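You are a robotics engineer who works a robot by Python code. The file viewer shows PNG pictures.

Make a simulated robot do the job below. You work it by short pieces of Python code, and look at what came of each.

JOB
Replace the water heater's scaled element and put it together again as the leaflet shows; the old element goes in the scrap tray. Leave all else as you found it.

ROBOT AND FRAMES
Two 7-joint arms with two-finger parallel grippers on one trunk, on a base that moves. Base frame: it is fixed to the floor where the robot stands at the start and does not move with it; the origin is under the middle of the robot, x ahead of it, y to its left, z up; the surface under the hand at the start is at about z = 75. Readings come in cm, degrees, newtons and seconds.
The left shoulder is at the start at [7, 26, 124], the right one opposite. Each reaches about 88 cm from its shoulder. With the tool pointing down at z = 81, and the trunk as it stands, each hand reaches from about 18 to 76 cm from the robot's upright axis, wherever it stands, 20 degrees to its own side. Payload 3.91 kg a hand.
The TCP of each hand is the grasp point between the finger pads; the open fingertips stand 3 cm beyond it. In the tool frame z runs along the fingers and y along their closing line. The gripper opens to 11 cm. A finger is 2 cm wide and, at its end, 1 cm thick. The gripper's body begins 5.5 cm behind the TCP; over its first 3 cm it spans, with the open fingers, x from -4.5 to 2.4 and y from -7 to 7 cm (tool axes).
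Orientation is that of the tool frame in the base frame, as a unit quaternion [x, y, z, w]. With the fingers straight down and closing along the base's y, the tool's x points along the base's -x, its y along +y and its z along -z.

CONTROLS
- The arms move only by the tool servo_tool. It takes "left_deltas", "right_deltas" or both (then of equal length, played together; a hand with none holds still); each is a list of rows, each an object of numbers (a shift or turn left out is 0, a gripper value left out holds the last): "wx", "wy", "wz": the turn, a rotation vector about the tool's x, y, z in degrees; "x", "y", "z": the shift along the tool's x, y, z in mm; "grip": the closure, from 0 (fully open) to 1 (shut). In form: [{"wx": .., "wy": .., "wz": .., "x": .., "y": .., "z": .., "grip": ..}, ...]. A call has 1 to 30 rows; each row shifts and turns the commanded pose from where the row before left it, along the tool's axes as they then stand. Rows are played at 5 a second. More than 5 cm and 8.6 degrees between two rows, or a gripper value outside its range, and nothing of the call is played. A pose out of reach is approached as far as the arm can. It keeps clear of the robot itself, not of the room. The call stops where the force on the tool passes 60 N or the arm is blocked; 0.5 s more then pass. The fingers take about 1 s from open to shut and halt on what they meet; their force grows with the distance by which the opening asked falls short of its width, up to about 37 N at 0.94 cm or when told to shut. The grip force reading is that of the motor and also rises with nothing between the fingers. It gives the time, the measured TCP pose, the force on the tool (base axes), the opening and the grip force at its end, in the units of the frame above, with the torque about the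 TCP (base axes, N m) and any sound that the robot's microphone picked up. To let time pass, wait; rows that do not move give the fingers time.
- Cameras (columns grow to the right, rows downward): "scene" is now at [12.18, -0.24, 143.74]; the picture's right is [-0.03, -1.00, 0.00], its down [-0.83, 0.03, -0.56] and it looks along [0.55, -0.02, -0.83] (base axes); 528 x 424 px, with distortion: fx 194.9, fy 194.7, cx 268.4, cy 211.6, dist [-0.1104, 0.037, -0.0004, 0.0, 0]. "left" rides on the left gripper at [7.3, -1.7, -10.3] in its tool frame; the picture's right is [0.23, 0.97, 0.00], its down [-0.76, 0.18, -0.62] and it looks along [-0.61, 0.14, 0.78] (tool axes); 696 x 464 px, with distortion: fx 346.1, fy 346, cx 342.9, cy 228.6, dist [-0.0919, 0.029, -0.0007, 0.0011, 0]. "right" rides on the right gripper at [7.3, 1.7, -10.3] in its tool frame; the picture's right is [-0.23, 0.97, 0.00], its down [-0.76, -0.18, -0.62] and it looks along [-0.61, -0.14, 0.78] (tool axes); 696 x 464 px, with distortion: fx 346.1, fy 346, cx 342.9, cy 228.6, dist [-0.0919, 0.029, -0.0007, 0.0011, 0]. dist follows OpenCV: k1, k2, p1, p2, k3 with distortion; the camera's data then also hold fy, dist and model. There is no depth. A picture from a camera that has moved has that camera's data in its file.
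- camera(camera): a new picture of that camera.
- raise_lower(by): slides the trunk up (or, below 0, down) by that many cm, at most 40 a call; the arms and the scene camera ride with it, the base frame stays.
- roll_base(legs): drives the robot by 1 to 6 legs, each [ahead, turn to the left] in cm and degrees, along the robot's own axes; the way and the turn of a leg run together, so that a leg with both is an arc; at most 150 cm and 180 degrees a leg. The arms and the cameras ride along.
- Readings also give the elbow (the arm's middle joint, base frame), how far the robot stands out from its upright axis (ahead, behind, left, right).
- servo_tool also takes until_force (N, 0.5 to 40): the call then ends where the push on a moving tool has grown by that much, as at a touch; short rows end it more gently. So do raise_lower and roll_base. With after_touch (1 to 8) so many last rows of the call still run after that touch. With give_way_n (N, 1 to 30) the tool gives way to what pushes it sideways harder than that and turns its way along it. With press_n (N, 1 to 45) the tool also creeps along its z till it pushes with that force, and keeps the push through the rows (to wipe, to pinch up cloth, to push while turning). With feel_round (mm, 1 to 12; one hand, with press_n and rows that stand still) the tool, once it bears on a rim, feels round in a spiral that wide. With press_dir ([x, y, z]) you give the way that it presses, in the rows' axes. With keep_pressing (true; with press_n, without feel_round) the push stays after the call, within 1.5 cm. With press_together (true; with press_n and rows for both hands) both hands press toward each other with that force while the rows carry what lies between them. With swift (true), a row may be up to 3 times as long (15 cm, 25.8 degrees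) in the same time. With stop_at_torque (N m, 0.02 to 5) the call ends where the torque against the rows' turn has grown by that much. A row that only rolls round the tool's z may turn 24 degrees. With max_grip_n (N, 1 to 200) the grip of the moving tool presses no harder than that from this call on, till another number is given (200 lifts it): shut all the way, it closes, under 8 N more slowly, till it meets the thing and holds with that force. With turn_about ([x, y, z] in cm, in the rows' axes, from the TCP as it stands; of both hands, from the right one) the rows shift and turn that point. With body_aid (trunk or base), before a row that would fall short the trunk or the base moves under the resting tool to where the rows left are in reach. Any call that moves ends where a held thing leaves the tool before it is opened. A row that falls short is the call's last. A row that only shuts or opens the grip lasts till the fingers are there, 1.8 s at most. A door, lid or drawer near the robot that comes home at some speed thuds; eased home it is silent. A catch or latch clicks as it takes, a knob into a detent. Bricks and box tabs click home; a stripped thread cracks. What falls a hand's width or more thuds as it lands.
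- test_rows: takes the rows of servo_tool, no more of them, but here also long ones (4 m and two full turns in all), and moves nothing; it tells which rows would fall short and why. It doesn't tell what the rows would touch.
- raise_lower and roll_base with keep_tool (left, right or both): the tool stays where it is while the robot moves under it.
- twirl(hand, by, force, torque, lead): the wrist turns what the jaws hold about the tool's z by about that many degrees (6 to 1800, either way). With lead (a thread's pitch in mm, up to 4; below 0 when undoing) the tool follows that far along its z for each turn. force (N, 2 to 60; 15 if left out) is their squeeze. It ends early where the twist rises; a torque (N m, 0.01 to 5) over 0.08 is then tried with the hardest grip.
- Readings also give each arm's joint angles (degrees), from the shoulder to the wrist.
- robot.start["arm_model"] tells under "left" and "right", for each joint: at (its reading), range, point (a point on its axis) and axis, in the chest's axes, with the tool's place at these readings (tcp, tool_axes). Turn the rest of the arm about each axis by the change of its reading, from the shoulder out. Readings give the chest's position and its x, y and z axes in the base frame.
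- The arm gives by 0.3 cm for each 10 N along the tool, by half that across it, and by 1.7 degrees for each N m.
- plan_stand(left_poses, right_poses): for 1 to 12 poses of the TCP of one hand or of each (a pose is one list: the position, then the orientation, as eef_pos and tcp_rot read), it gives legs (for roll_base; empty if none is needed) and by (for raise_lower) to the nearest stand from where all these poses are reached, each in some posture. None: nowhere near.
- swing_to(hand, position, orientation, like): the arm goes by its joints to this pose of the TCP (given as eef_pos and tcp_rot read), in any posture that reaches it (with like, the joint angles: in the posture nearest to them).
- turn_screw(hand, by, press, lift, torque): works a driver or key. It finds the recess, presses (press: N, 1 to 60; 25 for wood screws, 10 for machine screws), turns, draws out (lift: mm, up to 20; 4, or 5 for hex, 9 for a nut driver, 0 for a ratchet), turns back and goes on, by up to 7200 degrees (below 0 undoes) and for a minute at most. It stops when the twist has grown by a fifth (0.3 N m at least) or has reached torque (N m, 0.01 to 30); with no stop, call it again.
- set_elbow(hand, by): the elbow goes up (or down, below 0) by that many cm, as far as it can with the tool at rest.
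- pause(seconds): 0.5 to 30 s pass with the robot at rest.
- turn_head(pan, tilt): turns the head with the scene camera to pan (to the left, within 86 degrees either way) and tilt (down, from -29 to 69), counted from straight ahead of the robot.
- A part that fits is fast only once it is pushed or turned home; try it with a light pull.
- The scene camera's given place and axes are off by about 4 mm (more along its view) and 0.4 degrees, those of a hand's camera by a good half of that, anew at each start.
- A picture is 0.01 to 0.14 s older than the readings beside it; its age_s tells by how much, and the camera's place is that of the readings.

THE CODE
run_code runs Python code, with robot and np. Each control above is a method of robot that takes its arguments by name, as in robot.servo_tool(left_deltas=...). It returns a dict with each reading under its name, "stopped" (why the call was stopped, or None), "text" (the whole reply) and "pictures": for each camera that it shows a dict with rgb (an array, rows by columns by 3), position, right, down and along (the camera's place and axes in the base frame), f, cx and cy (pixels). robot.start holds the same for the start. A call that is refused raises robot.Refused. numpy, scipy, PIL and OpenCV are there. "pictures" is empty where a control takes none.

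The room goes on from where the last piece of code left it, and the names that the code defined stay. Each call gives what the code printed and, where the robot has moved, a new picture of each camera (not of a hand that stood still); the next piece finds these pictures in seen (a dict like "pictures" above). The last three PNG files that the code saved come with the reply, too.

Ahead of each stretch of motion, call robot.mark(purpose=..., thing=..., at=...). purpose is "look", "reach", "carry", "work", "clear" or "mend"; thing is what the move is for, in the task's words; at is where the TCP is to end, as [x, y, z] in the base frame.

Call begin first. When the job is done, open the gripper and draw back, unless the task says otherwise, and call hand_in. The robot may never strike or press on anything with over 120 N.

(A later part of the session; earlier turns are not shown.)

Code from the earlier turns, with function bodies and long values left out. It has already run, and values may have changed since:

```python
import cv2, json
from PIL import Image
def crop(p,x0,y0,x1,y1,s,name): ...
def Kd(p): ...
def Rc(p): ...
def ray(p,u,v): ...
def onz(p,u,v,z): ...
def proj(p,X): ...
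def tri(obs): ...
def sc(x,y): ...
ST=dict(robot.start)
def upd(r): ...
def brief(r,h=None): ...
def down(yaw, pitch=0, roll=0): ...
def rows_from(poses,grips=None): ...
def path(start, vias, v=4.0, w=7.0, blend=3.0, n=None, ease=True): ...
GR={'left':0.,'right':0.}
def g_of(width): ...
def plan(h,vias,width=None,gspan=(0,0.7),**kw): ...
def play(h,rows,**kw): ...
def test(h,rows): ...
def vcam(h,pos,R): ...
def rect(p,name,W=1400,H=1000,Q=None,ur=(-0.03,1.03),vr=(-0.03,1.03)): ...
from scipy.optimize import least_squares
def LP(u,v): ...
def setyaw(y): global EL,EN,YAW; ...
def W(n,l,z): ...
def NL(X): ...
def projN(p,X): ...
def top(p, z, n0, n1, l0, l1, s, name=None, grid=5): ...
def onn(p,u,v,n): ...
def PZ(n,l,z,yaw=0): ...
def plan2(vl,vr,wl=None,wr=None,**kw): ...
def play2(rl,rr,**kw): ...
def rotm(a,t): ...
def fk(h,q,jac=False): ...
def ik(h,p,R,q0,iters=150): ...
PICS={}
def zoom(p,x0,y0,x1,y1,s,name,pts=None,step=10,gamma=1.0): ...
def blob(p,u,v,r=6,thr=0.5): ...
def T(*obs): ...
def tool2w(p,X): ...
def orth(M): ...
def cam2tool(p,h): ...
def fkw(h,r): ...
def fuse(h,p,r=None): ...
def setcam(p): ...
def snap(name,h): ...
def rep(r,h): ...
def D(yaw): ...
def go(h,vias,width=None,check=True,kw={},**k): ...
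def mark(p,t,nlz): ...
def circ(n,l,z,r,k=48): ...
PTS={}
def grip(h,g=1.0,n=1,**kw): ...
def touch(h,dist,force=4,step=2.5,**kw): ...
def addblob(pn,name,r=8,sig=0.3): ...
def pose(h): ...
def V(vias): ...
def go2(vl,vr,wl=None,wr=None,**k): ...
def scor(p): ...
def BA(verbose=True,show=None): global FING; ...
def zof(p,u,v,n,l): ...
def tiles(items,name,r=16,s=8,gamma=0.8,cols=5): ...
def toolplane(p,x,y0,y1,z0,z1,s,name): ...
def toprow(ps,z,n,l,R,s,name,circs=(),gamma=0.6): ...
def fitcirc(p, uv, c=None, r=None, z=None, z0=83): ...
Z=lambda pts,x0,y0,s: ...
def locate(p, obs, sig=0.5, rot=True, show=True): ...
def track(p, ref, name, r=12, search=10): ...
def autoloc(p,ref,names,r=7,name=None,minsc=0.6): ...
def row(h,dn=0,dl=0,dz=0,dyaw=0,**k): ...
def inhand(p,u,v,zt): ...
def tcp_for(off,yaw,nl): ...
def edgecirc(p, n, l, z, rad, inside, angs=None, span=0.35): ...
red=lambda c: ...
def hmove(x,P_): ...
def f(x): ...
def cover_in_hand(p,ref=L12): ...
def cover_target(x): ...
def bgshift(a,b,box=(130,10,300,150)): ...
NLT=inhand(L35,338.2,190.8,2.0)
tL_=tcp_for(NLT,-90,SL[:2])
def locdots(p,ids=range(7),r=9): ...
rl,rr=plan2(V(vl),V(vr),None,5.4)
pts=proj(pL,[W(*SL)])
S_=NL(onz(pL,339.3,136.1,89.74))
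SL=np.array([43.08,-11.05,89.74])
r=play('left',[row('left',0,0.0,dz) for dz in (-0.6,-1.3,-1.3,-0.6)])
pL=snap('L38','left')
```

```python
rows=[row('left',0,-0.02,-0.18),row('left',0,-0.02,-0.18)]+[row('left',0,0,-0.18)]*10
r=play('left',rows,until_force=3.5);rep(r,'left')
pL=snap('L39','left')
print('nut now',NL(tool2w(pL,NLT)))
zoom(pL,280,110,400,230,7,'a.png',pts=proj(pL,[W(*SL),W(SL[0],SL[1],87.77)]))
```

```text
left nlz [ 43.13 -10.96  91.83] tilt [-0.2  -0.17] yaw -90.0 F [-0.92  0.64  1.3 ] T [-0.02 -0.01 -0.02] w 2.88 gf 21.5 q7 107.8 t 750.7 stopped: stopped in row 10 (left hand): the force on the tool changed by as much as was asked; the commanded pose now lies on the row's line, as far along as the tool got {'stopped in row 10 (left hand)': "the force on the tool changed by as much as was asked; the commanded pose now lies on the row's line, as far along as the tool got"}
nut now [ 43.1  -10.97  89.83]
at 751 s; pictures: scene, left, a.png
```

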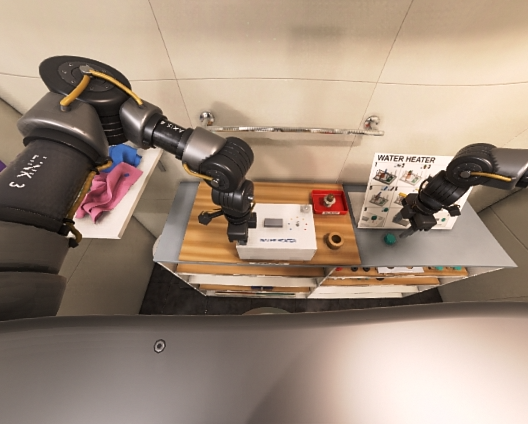

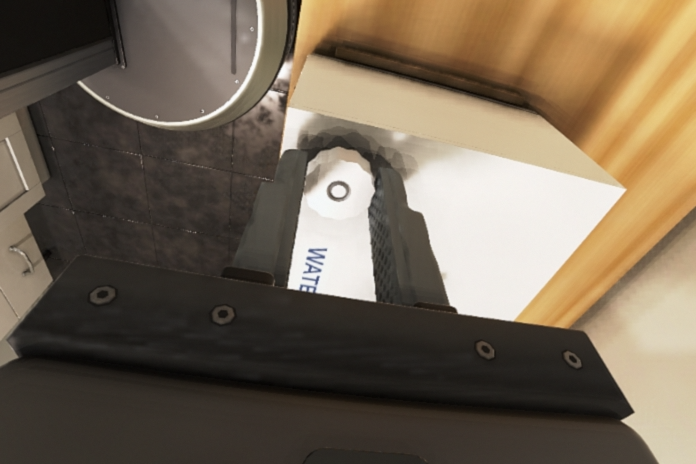

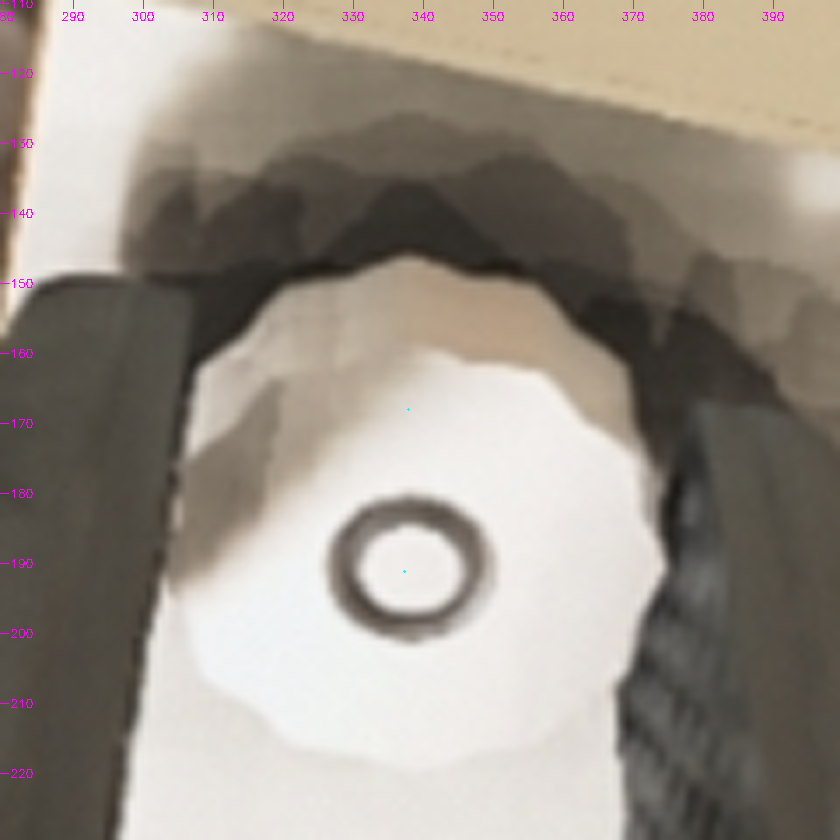

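```python
mark('work','left thumb nut',(43.1,-11.0,91.1))
r=upd(robot.twirl(hand='left',by=1800,force=18,torque=0.35,lead=1.35));rep(r,'left');print(r['text'][:400])
pL=snap('L40','left')
zoom(pL,270,110,410,240,6,'a.png')
```

```text
left nlz [ 42.97 -10.96  91.26] tilt [ 0.34 -0.08] yaw 9.9 F [ 0.5  -0.12 -0.2 ] T [0.   0.03 0.02] w 4.5 gf 0.1 q7 -153.3 t 811.7 stopped: None {'left_mean force': [-0.16, 0.25, 0.45], 'right_mean force': [0.03, -0.18, 0.06], 'fingers rolled': 1160.0, 'strokes': 7}
time: 811.7
left_eef_pos: [43.54, 7.93, 91.29]
left_tcp_rot: [-0.297, 0.955, 0.0, 0.003]
left_contact_force: [0.5, 0.1, -0.2]
left_mean force: [-0.16, 0.25, 0.45]
left_wrist_torque: [-0.01, 0.03, 0.02]
left_gripper_width: 4.5
left_grip_force: 0.1
left_joint angles: [89.5, 8.1, -101.1, 118.3, -80.4, -6.0, -153.3]
left_elbow: [38.3, 30.59, 122.18]
right_eef_pos: [71.27, -38.13, 88.96]
right_tcp_rot:
at 812 s; pictures: scene, left, a.png
```

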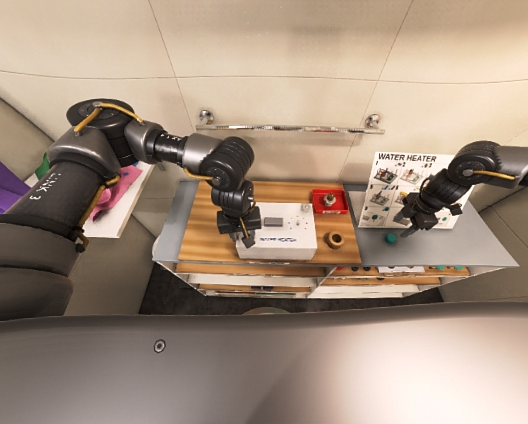

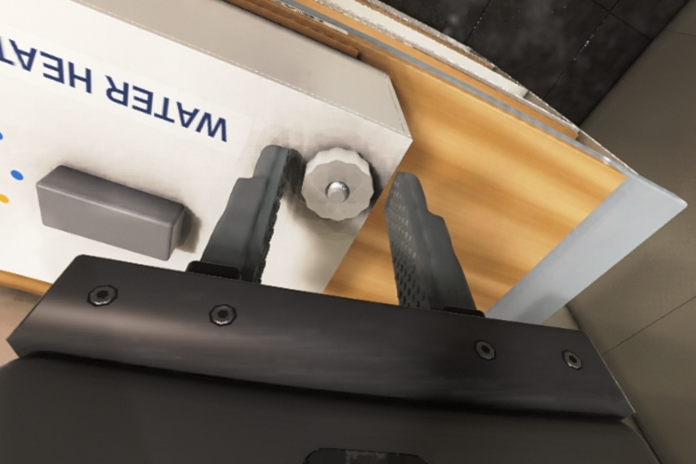

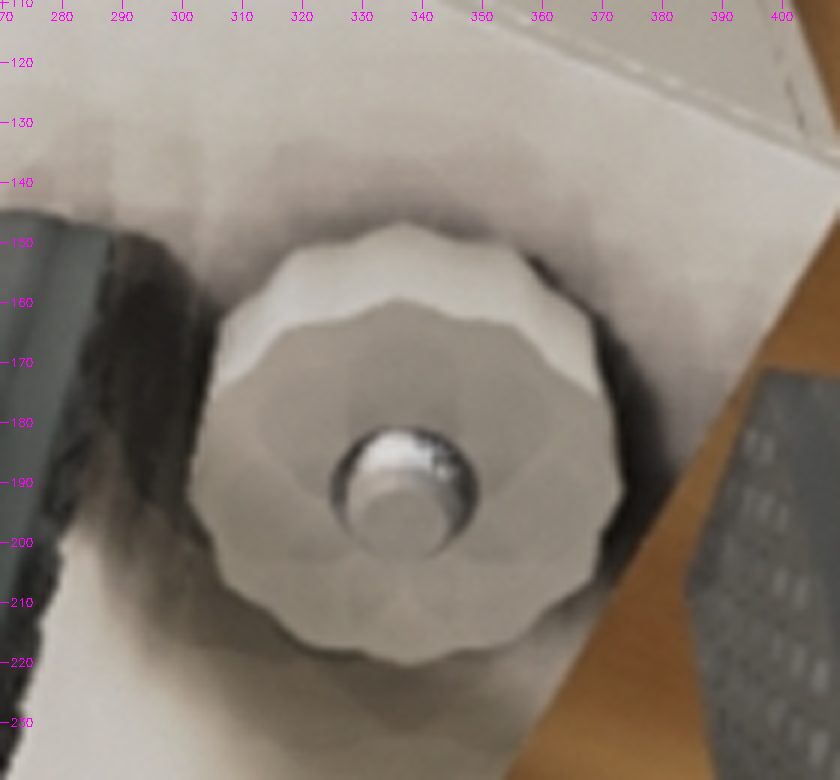

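```python
r=upd(robot.twirl(hand='left',by=900,force=18,torque=0.35,lead=1.35));rep(r,'left')
pL=snap('L41','left')
zoom(pL,270,110,410,240,6,'a.png')
```

```text
left nlz [ 43.13 -11.    91.13] tilt [-0.11  0.06] yaw 168.5 F [-0.46  0.43 -0.7 ] T [ 0.   -0.02 -0.02] w 4.52 gf 0.1 q7 4.2 t 861.9 stopped: the twist at the wrist rose to the torque asked for {'left_mean force': [-0.1, 0.24, 0.3], 'right_mean force': [-0.1, 0.11, -0.1], 'fingers rolled': 363.0, 'strokes': 6}
at 862 s; pictures: scene, left, a.png
```

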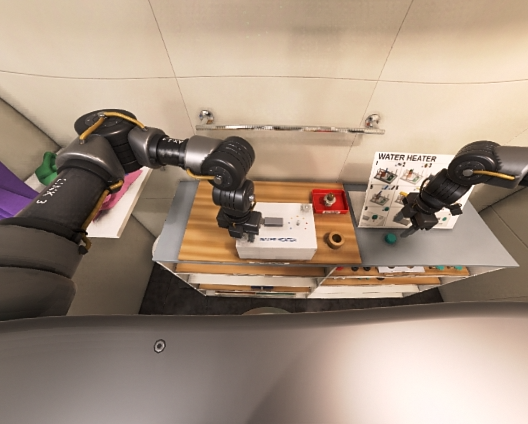

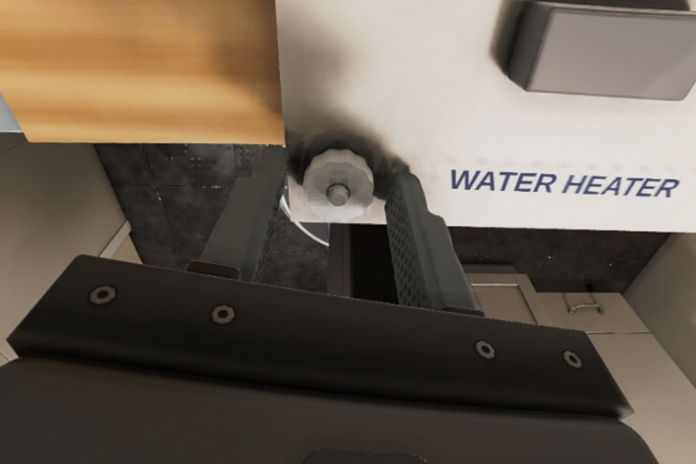

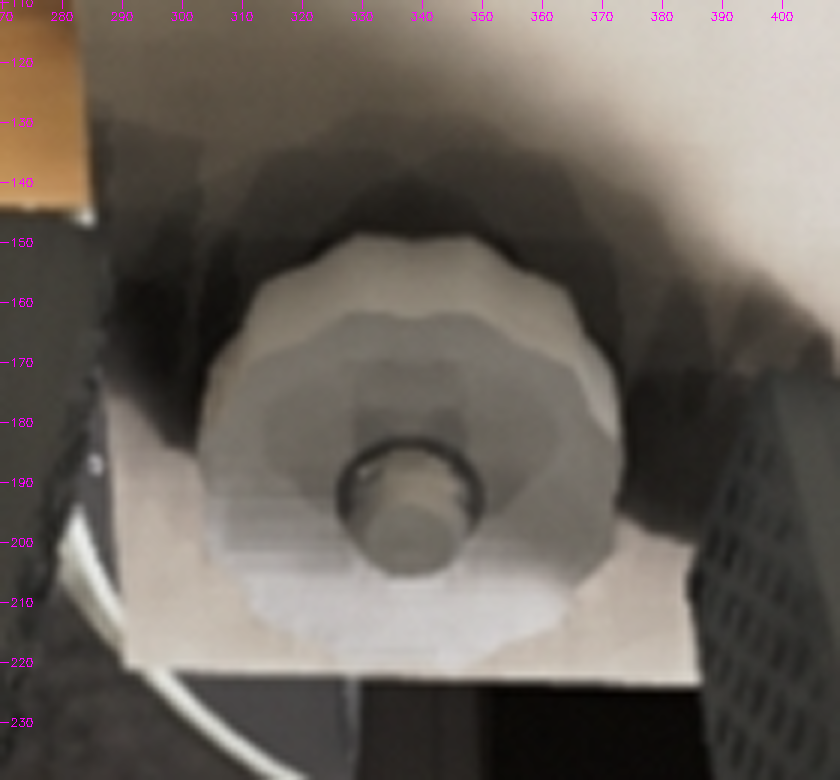

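```python
ims=[]
for k in ['L3','L4','L5','L41','R95','R7','R8']:
    p=PICS[k]; print(k,NL(p['tp']),p['w'])
    im=cv2.resize(p['rgb'][130:235,290:395],None,fx=4,fy=4,interpolation=cv2.INTER_CUBIC); cv2.putText(im,k,(5,20),0,0.7,(255,0,255),2); ims.append(im)
ims.append(np.zeros_like(ims[0]))
Image.fromarray(np.vstack([np.hstack(ims[:4]),np.hstack(ims[4:])])).save('a.png')
ims=[PICS[k]['rgb'] for k in ['R4','R5','R6','R96']]
Image.fromarray(np.vstack([np.hstack(ims[:2]),np.hstack(ims[2:])])).save('b.png')
for k in ['R4','R5','R6','R96']: print(k,NL(PICS[k]['tp']),PICS[k]['w'])
```

```text
L3 [ 43.   -10.89  94.53] 5.33
L4 [ 43.18 -10.76  91.04] 4.42
L5 [ 43.23 -10.58  91.57] 4.51
L41 [ 43.13 -11.    91.13] 4.52
R95 [ 54.72 -31.38  91.38] 4.52
R7 [ 49.63 -66.5   79.96] 3.86
R8 [ 49.72 -66.57  78.35] 3.86
R4 [ 49.15 -27.9   91.18] 5.99
R5 [ 48.9  -27.91  91.14] 3.86
R6 [ 48.9  -27.78  94.42] 3.86
R96 [ 48.89 -64.34  88.94] 5.34
at 862 s; pictures: a.png, b.png
```

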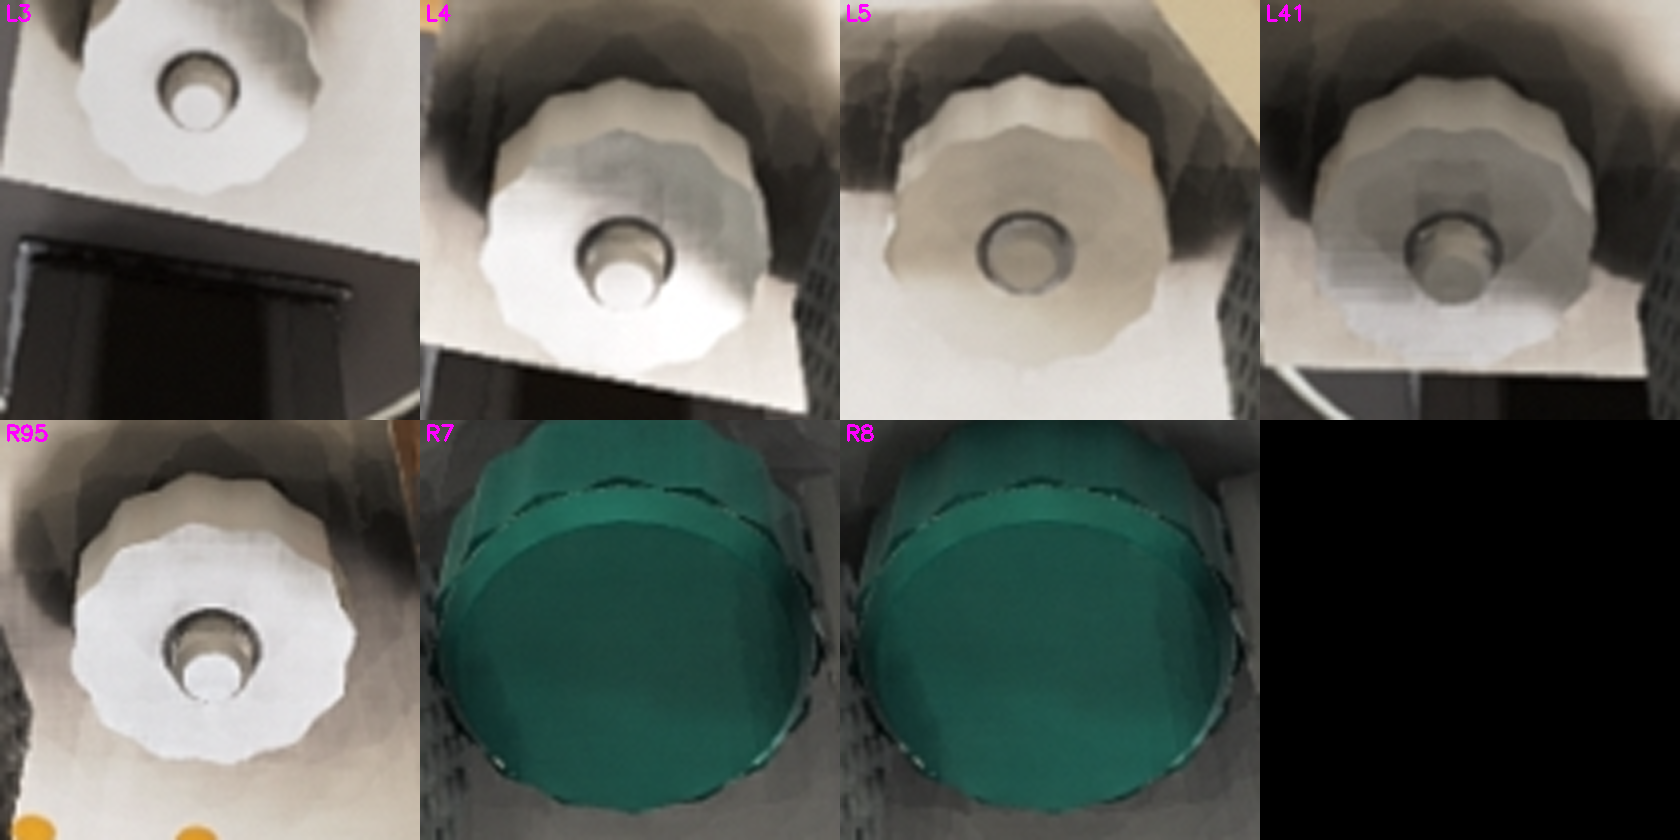

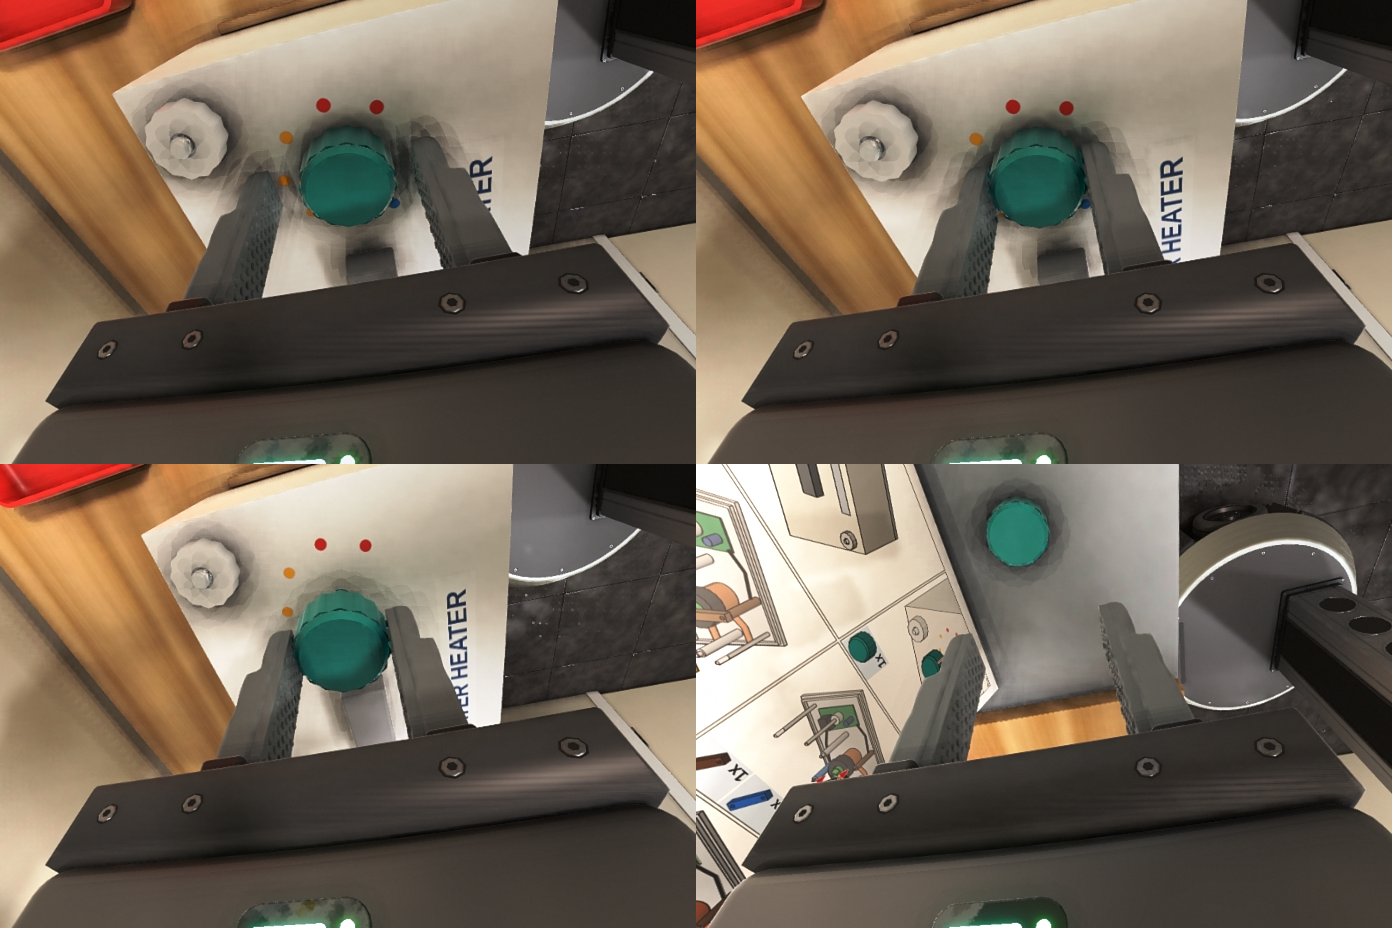

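```python
pR=snap('R97','right')
zoom(pR,275,20,370,115,9,'a.png',gamma=0.8)
zoom(PICS['R8'],280,120,410,250,7,'b.png',gamma=0.6)
```

```text
at 862 s; pictures: a.png, b.png
```

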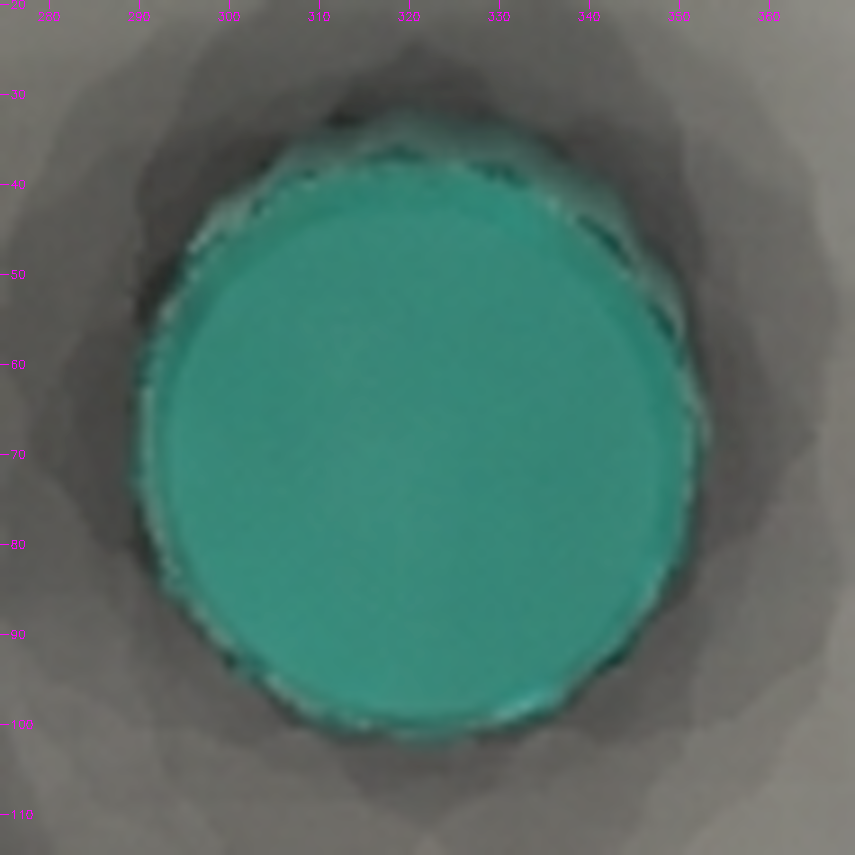

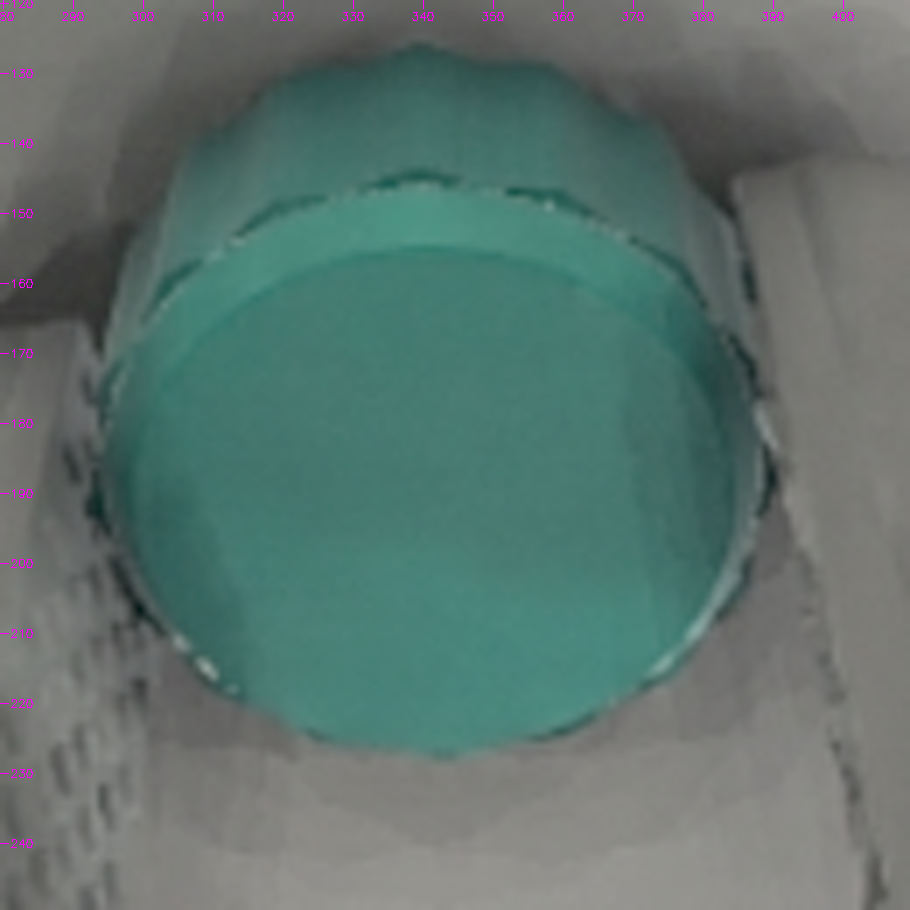

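```python
uv8=[(340,154.5),(321,158),(303,173),(299,187),(362,160.5),(378,172.5),(384.5,189),(343,226)]
uv97=[(320,42.2),(293.6,70),(347.4,70),(321,98.8),(301,50.5),(339.5,50.5),(302,90.5),(340,90.5)]
for z in (76.6,76.8,77.0,77.2):
    fitcirc(PICS['R8'],uv8,z=z); fitcirc(pR,uv97,z=z); print()
print(NL(PICS['R8']['tp']),NL(pR['tp']))
```

```text
c [ 49.79 -66.41] r 1.75 z 76.60 res 0.052
c [ 49.76 -66.57] r 1.69 z 76.60 res 0.018

c [ 49.76 -66.53] r 1.72 z 76.80 res 0.051
c [ 49.73 -66.62] r 1.67 z 76.80 res 0.018

c [ 49.73 -66.66] r 1.69 z 77.00 res 0.05
c [ 49.71 -66.66] r 1.66 z 77.00 res 0.018

c [ 49.7  -66.78] r 1.66 z 77.20 res 0.049
c [ 49.68 -66.71] r 1.64 z 77.20 res 0.018

[ 49.72 -66.57  78.35] [ 48.85 -64.33  88.91]
at 862 s; pictures: none, as the robot has not moved
```

```python
GR['left']=g_of(ST['left_gripper_width'])
KN=np.array([49.72,-66.66])
mark('reach','knob',(KN[0],KN[1],78.4))
vl=[(43.13,-11.0,97.5,168.5),(40,5,102,168.5)]
vr=[(KN[0],KN[1],83,90),(KN[0],KN[1],78.5,90)]
kw=dict(v=3.0,blend=2.0)
n=max(len(path(pose('left'),V(vl),**kw)),len(path(pose('right'),V(vr),**kw)))-1
rl=plan('left',V(vl),8.0,gspan=(0.35,0.9),n=n,**kw); rr=plan('right',V(vr),None,n=n,**kw)
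t=robot.test_rows(left_deltas=rl,right_deltas=rr)['text'];print(n,t)
assert 'short' not in t
r=play2(rl,rr);rep(r,'left');rep(r,'right')
pR=snap('R98','right')
zoom(pR,280,120,410,250,7,'a.png',gamma=0.6)
```

```text
10 every row is in reach
left nlz [ 39.97   4.94 102.08] tilt [ 0.12 -0.32] yaw 168.5 F [-1.11 -0.26 -0.3 ] T [0.06 0.04 0.05] w 8.03 gf 0.0 q7 0.6 t 864.3 stopped: None {}
right nlz [ 49.63 -66.76  78.51] tilt [0.16 0.02] yaw 90.0 F [ 0.48 -0.88 -0.2 ] T [ 0.   -0.02 -0.01] w 5.34 gf 0.1 q7 33.2 t 864.3 stopped: None {}
at 864 s; pictures: scene, right, left, a.png
```

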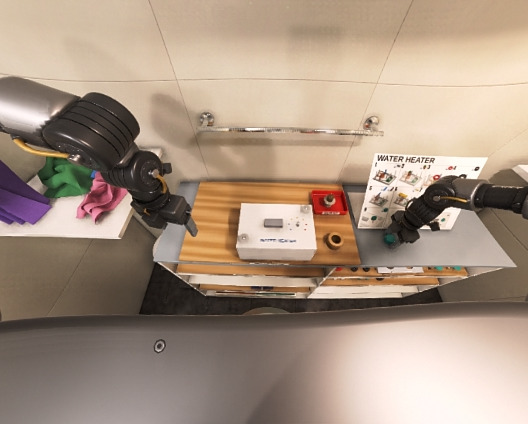

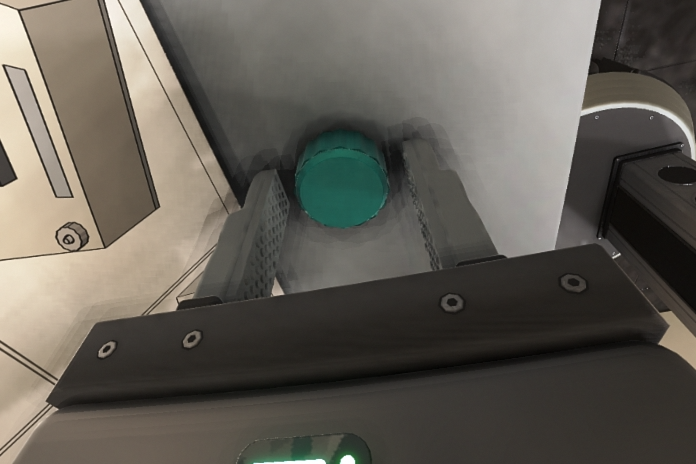

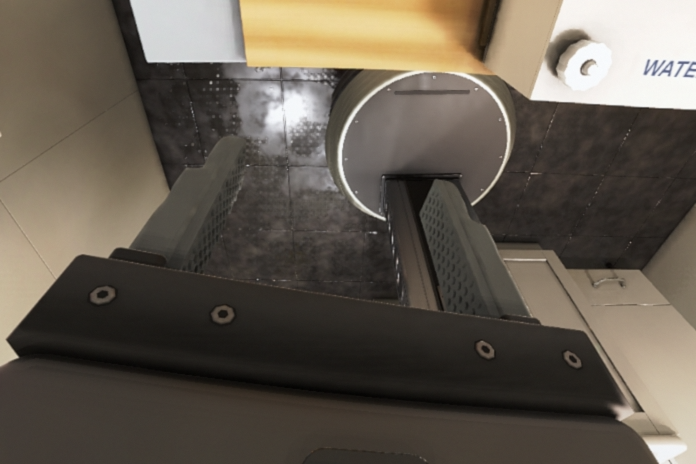

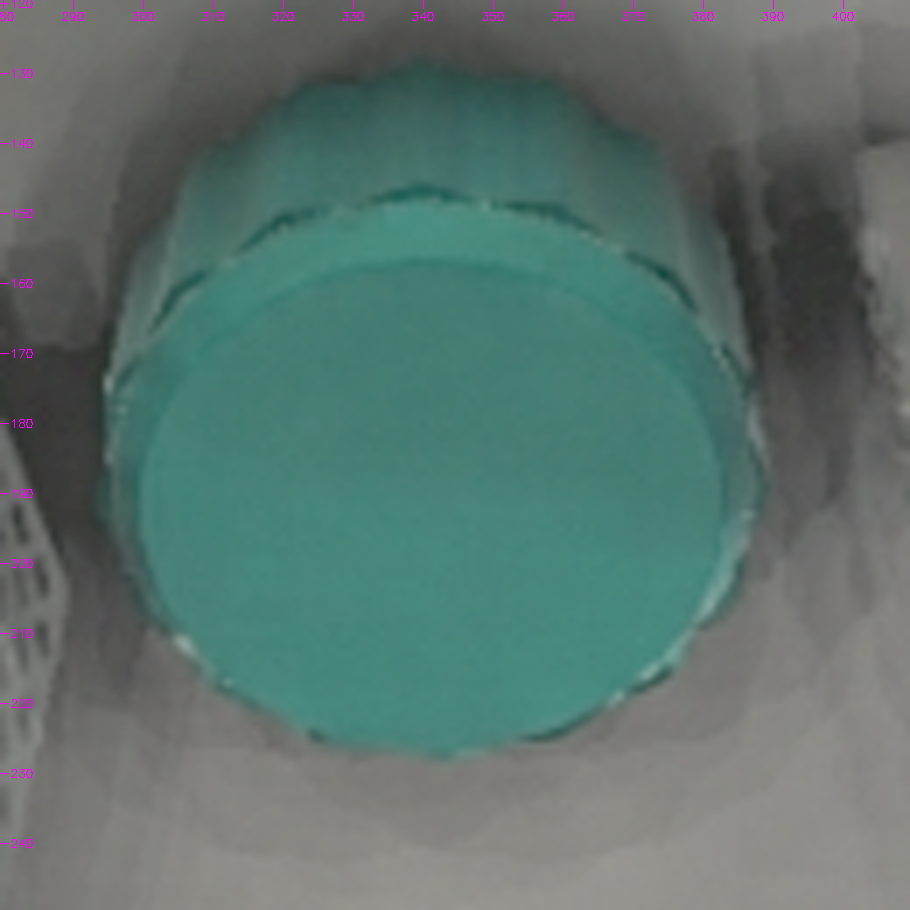

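```python
r=play('right',[row('right',0.02,0.12,-0.14),{'grip':1.0},{}],max_grip_n=35);rep(r,'right')
pR=snap('R99','right')
zoom(pR,280,120,410,250,7,'a.png',gamma=0.6)
```

```text
right nlz [ 49.72 -66.66  78.36] tilt [ 0.22 -0.01] yaw 90.1 F [-0.74  0.78  1.  ] T [-0.02  0.02  0.03] w 3.88 gf 37.4 q7 33.3 t 865.4 stopped: None {'left_mean force': [0.08, 0.21, 0.11], 'right_mean force': [-0.32, 0.17, 0.58]}
at 865 s; pictures: scene, right, a.png
```

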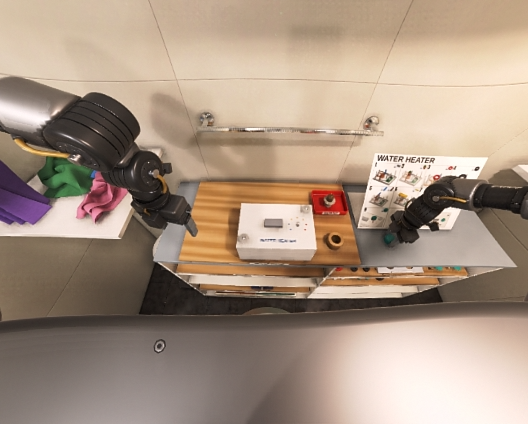

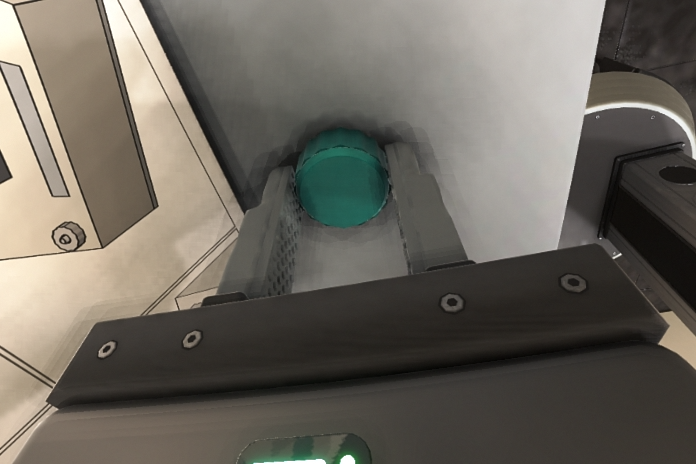

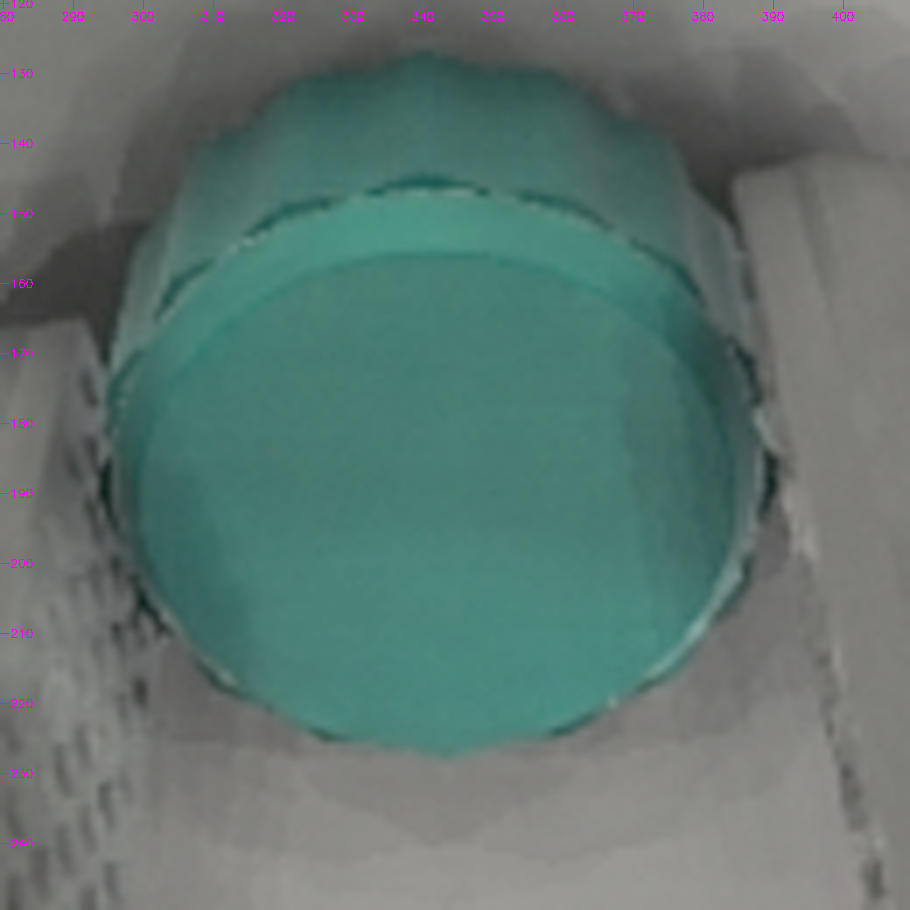

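```python
TK=np.array([48.8,-28.14])
mark('carry','knob',(TK[0],TK[1],91.15))
r=go('right',[(49.72,-66.66,85,90),(48.8,-48,96.5,90),(TK[0],TK[1],96.5,90),(TK[0],TK[1],94.2,90)],v=3.5,blend=3.0)
pR=snap('R100','right')
pts=proj(pR,[W(*PTS['d%d'%i]) for i in range(7)]+[W(*PTS['sR']),W(*PTS['sh'])]);print(pts)
zoom(pR,140,40,460,260,4,'a.png',pts=pts,step=20)
```

```text
right nlz [ 48.98 -28.12  94.09] tilt [-0.18  0.  ] yaw 90.1 F [-0.13 -0.05  0.1 ] T [ 0.03 -0.01  0.  ] w 3.88 gf 37.3 q7 100.5 t 869.6 stopped: None {}
[[325.38  84.25]
 [370.81  85.93]
 [293.08 112.76]
 [290.68 151.79]
 [314.75 180.58]
 [351.59 188.43]
 [386.24 172.92]
 [199.82 121.  ]
 [345.21 151.98]]
at 870 s; pictures: scene, right, a.png
```

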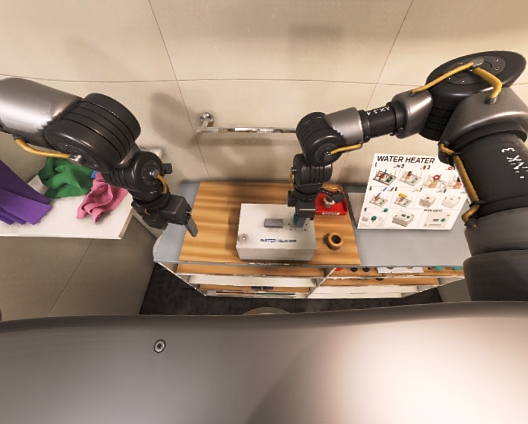

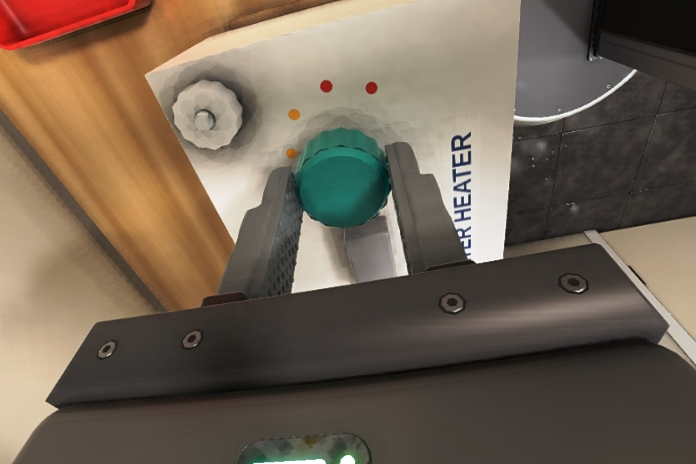

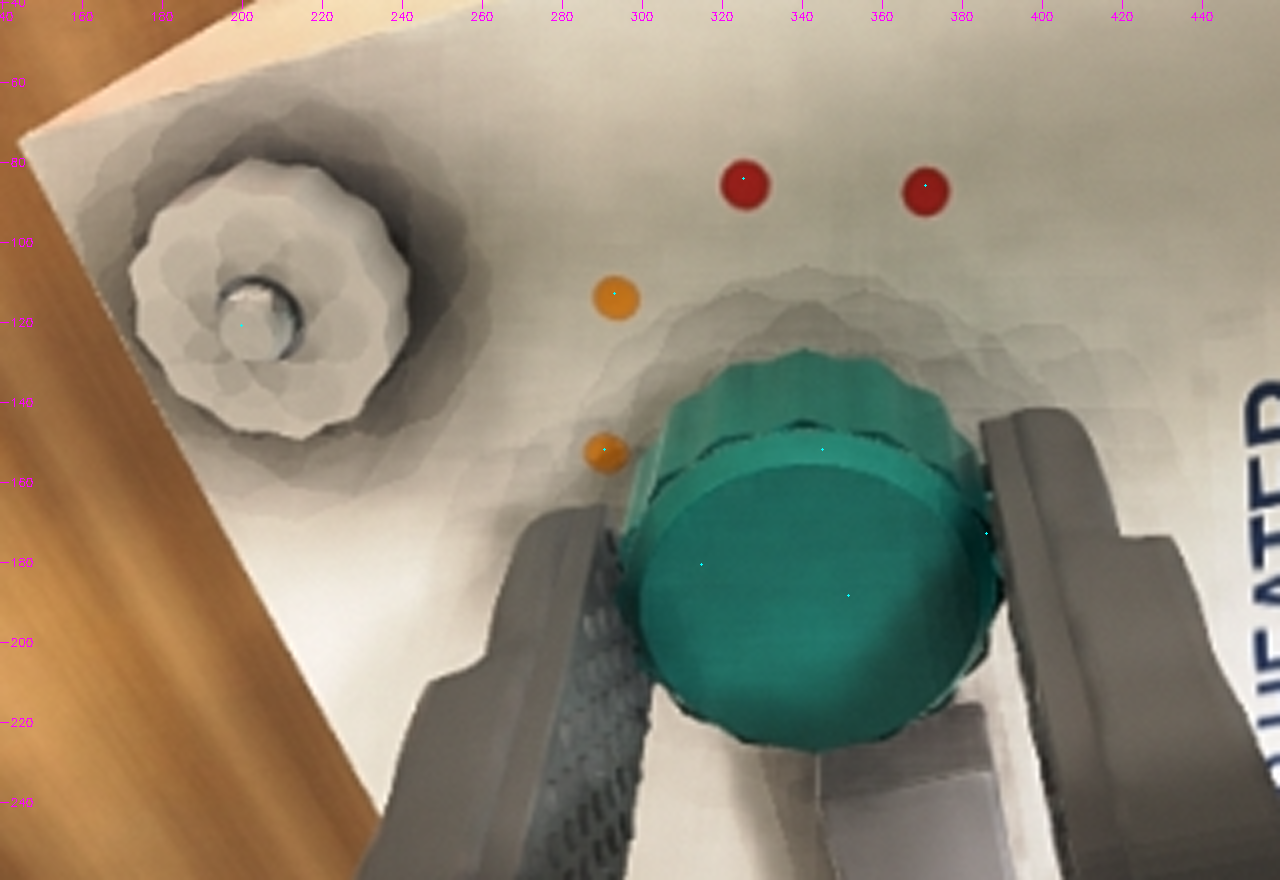

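```python
import copy
locdots(pR,[0,1,2,3],8)
print('now',NL(pR['tp']),NL(pR['tp0']))
uv99=[(341,155.2),(321.5,158.5),(303.5,173.5),(299.5,187),(362.5,161),(378.3,173),(384.7,189),(343.5,226)]
P=np.array([inhand(pR,u,v,1.36) for u,v in uv99])
s=least_squares(lambda x:np.linalg.norm(P[:,:2]-x[:2],axis=1)-x[2],[0,0,1.7]);print('knob in hand',s.x)
KT=np.array([s.x[0],s.x[1],1.36])
print('knob axis now',NL(tool2w(pR,KT)),NL(tool2w(pR,[KT[0],KT[1],3.25])),'shaft',PTS['sh'])
p5=copy.deepcopy(PICS['R5'])
ob=[]
for i,(u,v) in {0:(317,106),1:(370,108),2:(280,139)}.items():
    b=blob(p5,u,v,10);ob.append(('d%d'%i,*b))
locate(p5,ob,0.3);print('R5',NL(p5['tp']),NL(p5['tp0']),'knob',NL(tool2w(p5,KT)))
```

```text
tp [ 48.98 -28.2   94.1 ] corr [-0.   -0.08  0.01] [-0. -0.  0.] res px [-0.  -0.   0.1 -0.1 -0.1  0.  -0.   0. ]
now [ 48.98 -28.2   94.1 ] [ 48.98 -28.12  94.09]
knob in hand [ 0.07 -0.    1.68]
knob axis now [ 48.98 -28.26  92.74] [ 48.97 -28.26  90.85] shaft [ 48.78 -28.24  89.26]
tp [ 48.75 -28.1   91.11] corr [-0.12 -0.18 -0.05] [-0.01  0.01 -0.02] res px [ 0.1 -0.1  0.1  0.2 -0.2 -0.3]
R5 [ 48.75 -28.1   91.11] [ 48.87 -27.92  91.16] knob [ 48.75 -28.16  89.75]
at 870 s; pictures: none, as the robot has not moved
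```

```python
r=play('right',[row('right',-0.09,0.02,-0.55),row('right',-0.07,0.02,-0.55)]);rep(r,'right')
pR=snap('R101','right');locdots(pR,[0,1,2],8)
print('knob axis now',NL(tool2w(pR,[KT[0],KT[1],3.25])),'shaft',PTS['sh'])
```

```text
right nlz [ 48.79 -28.08  93.14] tilt [-0.19  0.06] yaw 90.1 F [-0.45 -0.02  0.2 ] T [0.02 0.   0.02] w 3.88 gf 37.4 q7 100.5 t 870.4 stopped: None {}
tp [ 48.76 -28.19  93.1 ] corr [-0.02 -0.11 -0.03] [-0. -0.  0.] res px [-0.   0.   0.  -0.1  0.   0. ]
knob axis now [ 48.75 -28.26  89.85] shaft [ 48.78 -28.24  89.26]
at 870 s; pictures: scene, right
```

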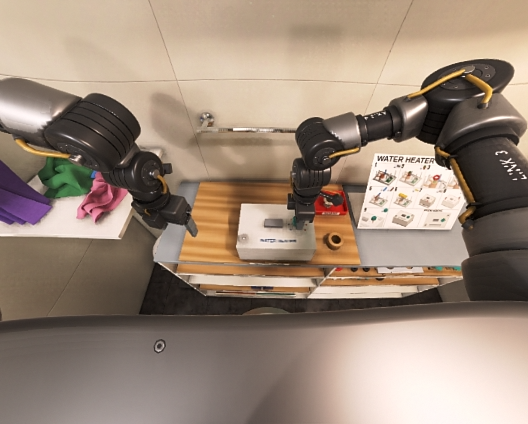

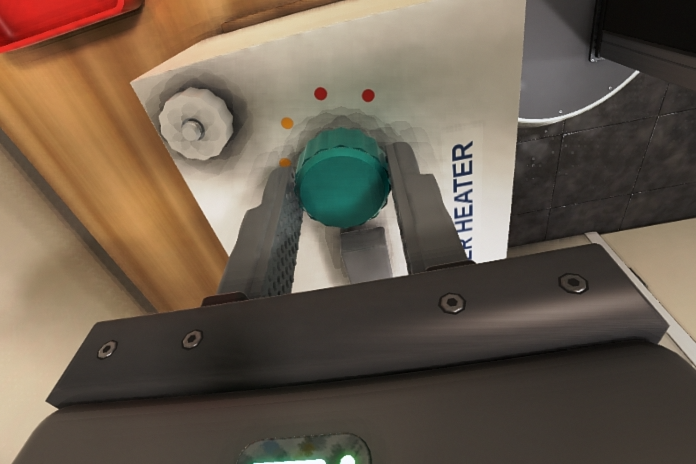

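```python
mark('work','knob',(48.78,-28.08,91.15))
rows=[row('right',0.01,0.02,-0.2),row('right',0.01,0.01,-0.2)]+[row('right',0,0,-0.2)]*6+[row('right',0,0,-0.12)]*9
r=play('right',rows,until_force=14);rep(r,'right')
pR=snap('R102','right');locdots(pR,[0,1,2],8)
print('knob axis now',NL(tool2w(pR,[KT[0],KT[1],3.25])),'shaft',PTS['sh'])
a=zoom(PICS['R5'],240,80,440,250,4,'a.png',step=20,gamma=0.8);b=zoom(pR,240,80,440,250,4,'a.png',step=20,gamma=0.8)
Image.fromarray(np.hstack([a,b])).save('a.png')
```

```text
right nlz [ 48.84 -28.04  91.22] tilt [ 0.14 -0.1 ] yaw 90.0 F [ 0.36 -2.58  0.8 ] T [-0.03 -0.13 -0.01] w 3.88 gf 37.6 q7 99.5 t 874.0 stopped: stopped in row 15 (right hand): the force on the tool changed by as much as was asked; the commanded pose now lies on the row's line, as far along as the tool got {'heard': 'snap', 'stopped in row 15 (right hand)': "the force on the tool changed by as much as was asked; the commanded pose now lies on the row's line, as far along as the tool got"}
tp [ 48.84 -28.19  91.23] corr [ 0.   -0.14  0.01] [-0. -0.  0.] res px [-0.1 -0.   0.1 -0.1 -0.1  0. ]
knob axis now [ 48.85 -28.26  87.98] shaft [ 48.78 -28.24  89.26]
at 874 s; pictures: scene, right, a.png
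```

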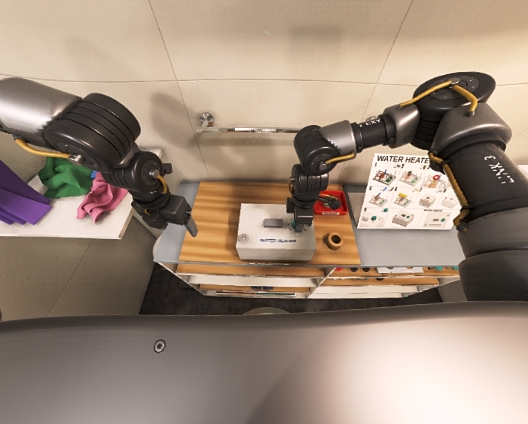

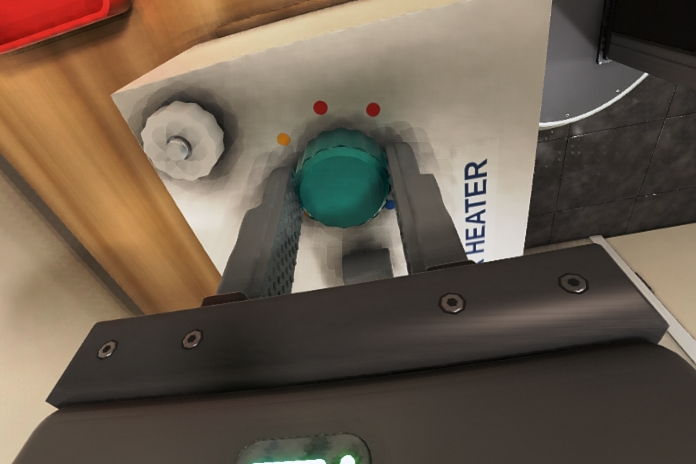

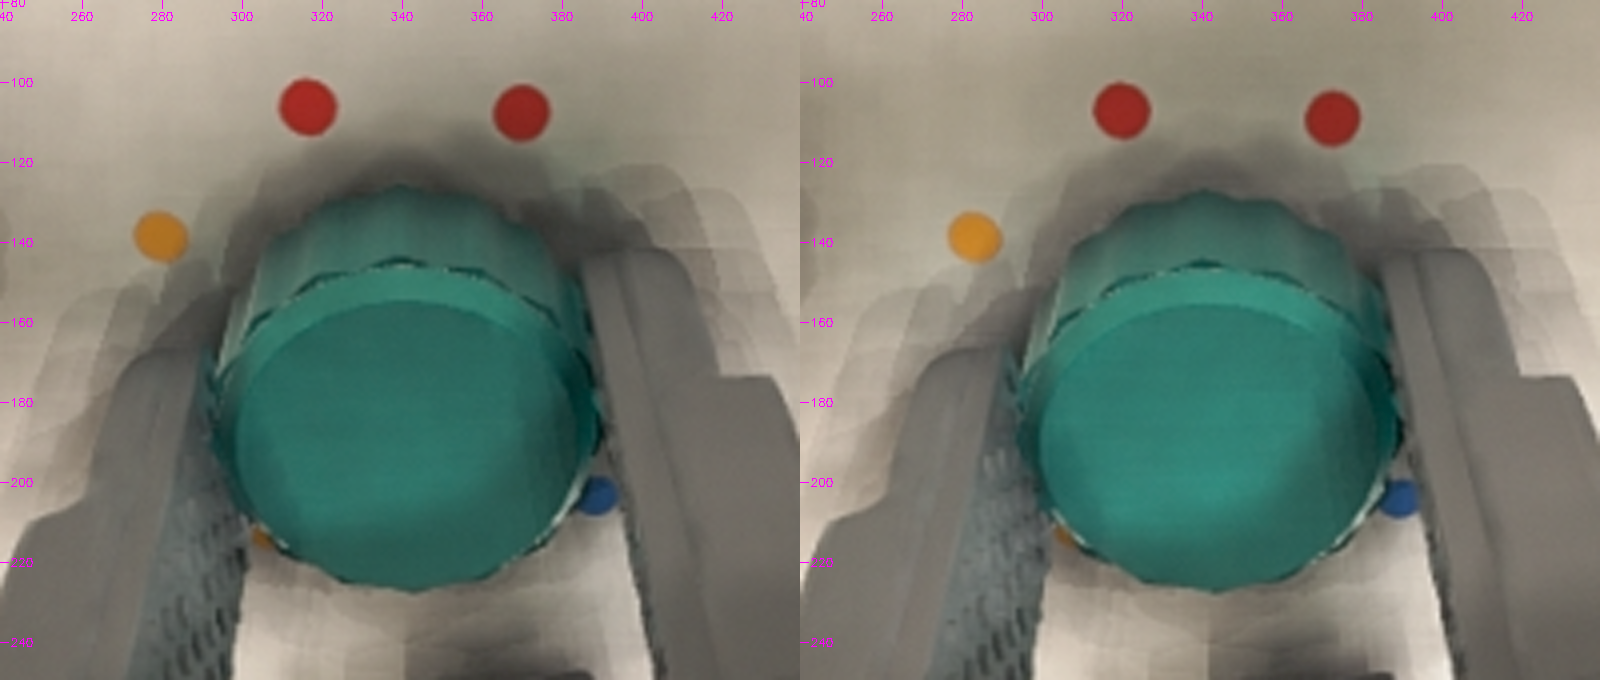

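```python
r=play('right',[{'z':-0.6},{'z':-0.6},{},{},{},{}]);rep(r,'right')
pR=snap('R103','right');locdots(pR,[0,1,2],8)
```

```text
right nlz [ 48.85 -28.05  91.21] tilt [ 0.13 -0.12] yaw 90.0 F [ 1.42 -0.98 -1.2 ] T [-0.01 -0.17  0.  ] w 3.88 gf 37.0 q7 99.7 t 875.3 stopped: None {'left_mean force': [0.0, -0.02, -0.2], 'right_mean force': [2.39, -1.47, -1.71]}
tp [ 48.84 -28.18  91.22] corr [-0.   -0.13  0.01] [-0. -0.  0.] res px [-0.1 -0.   0.1 -0.1 -0.1  0.1]
at 875 s; pictures: scene
```

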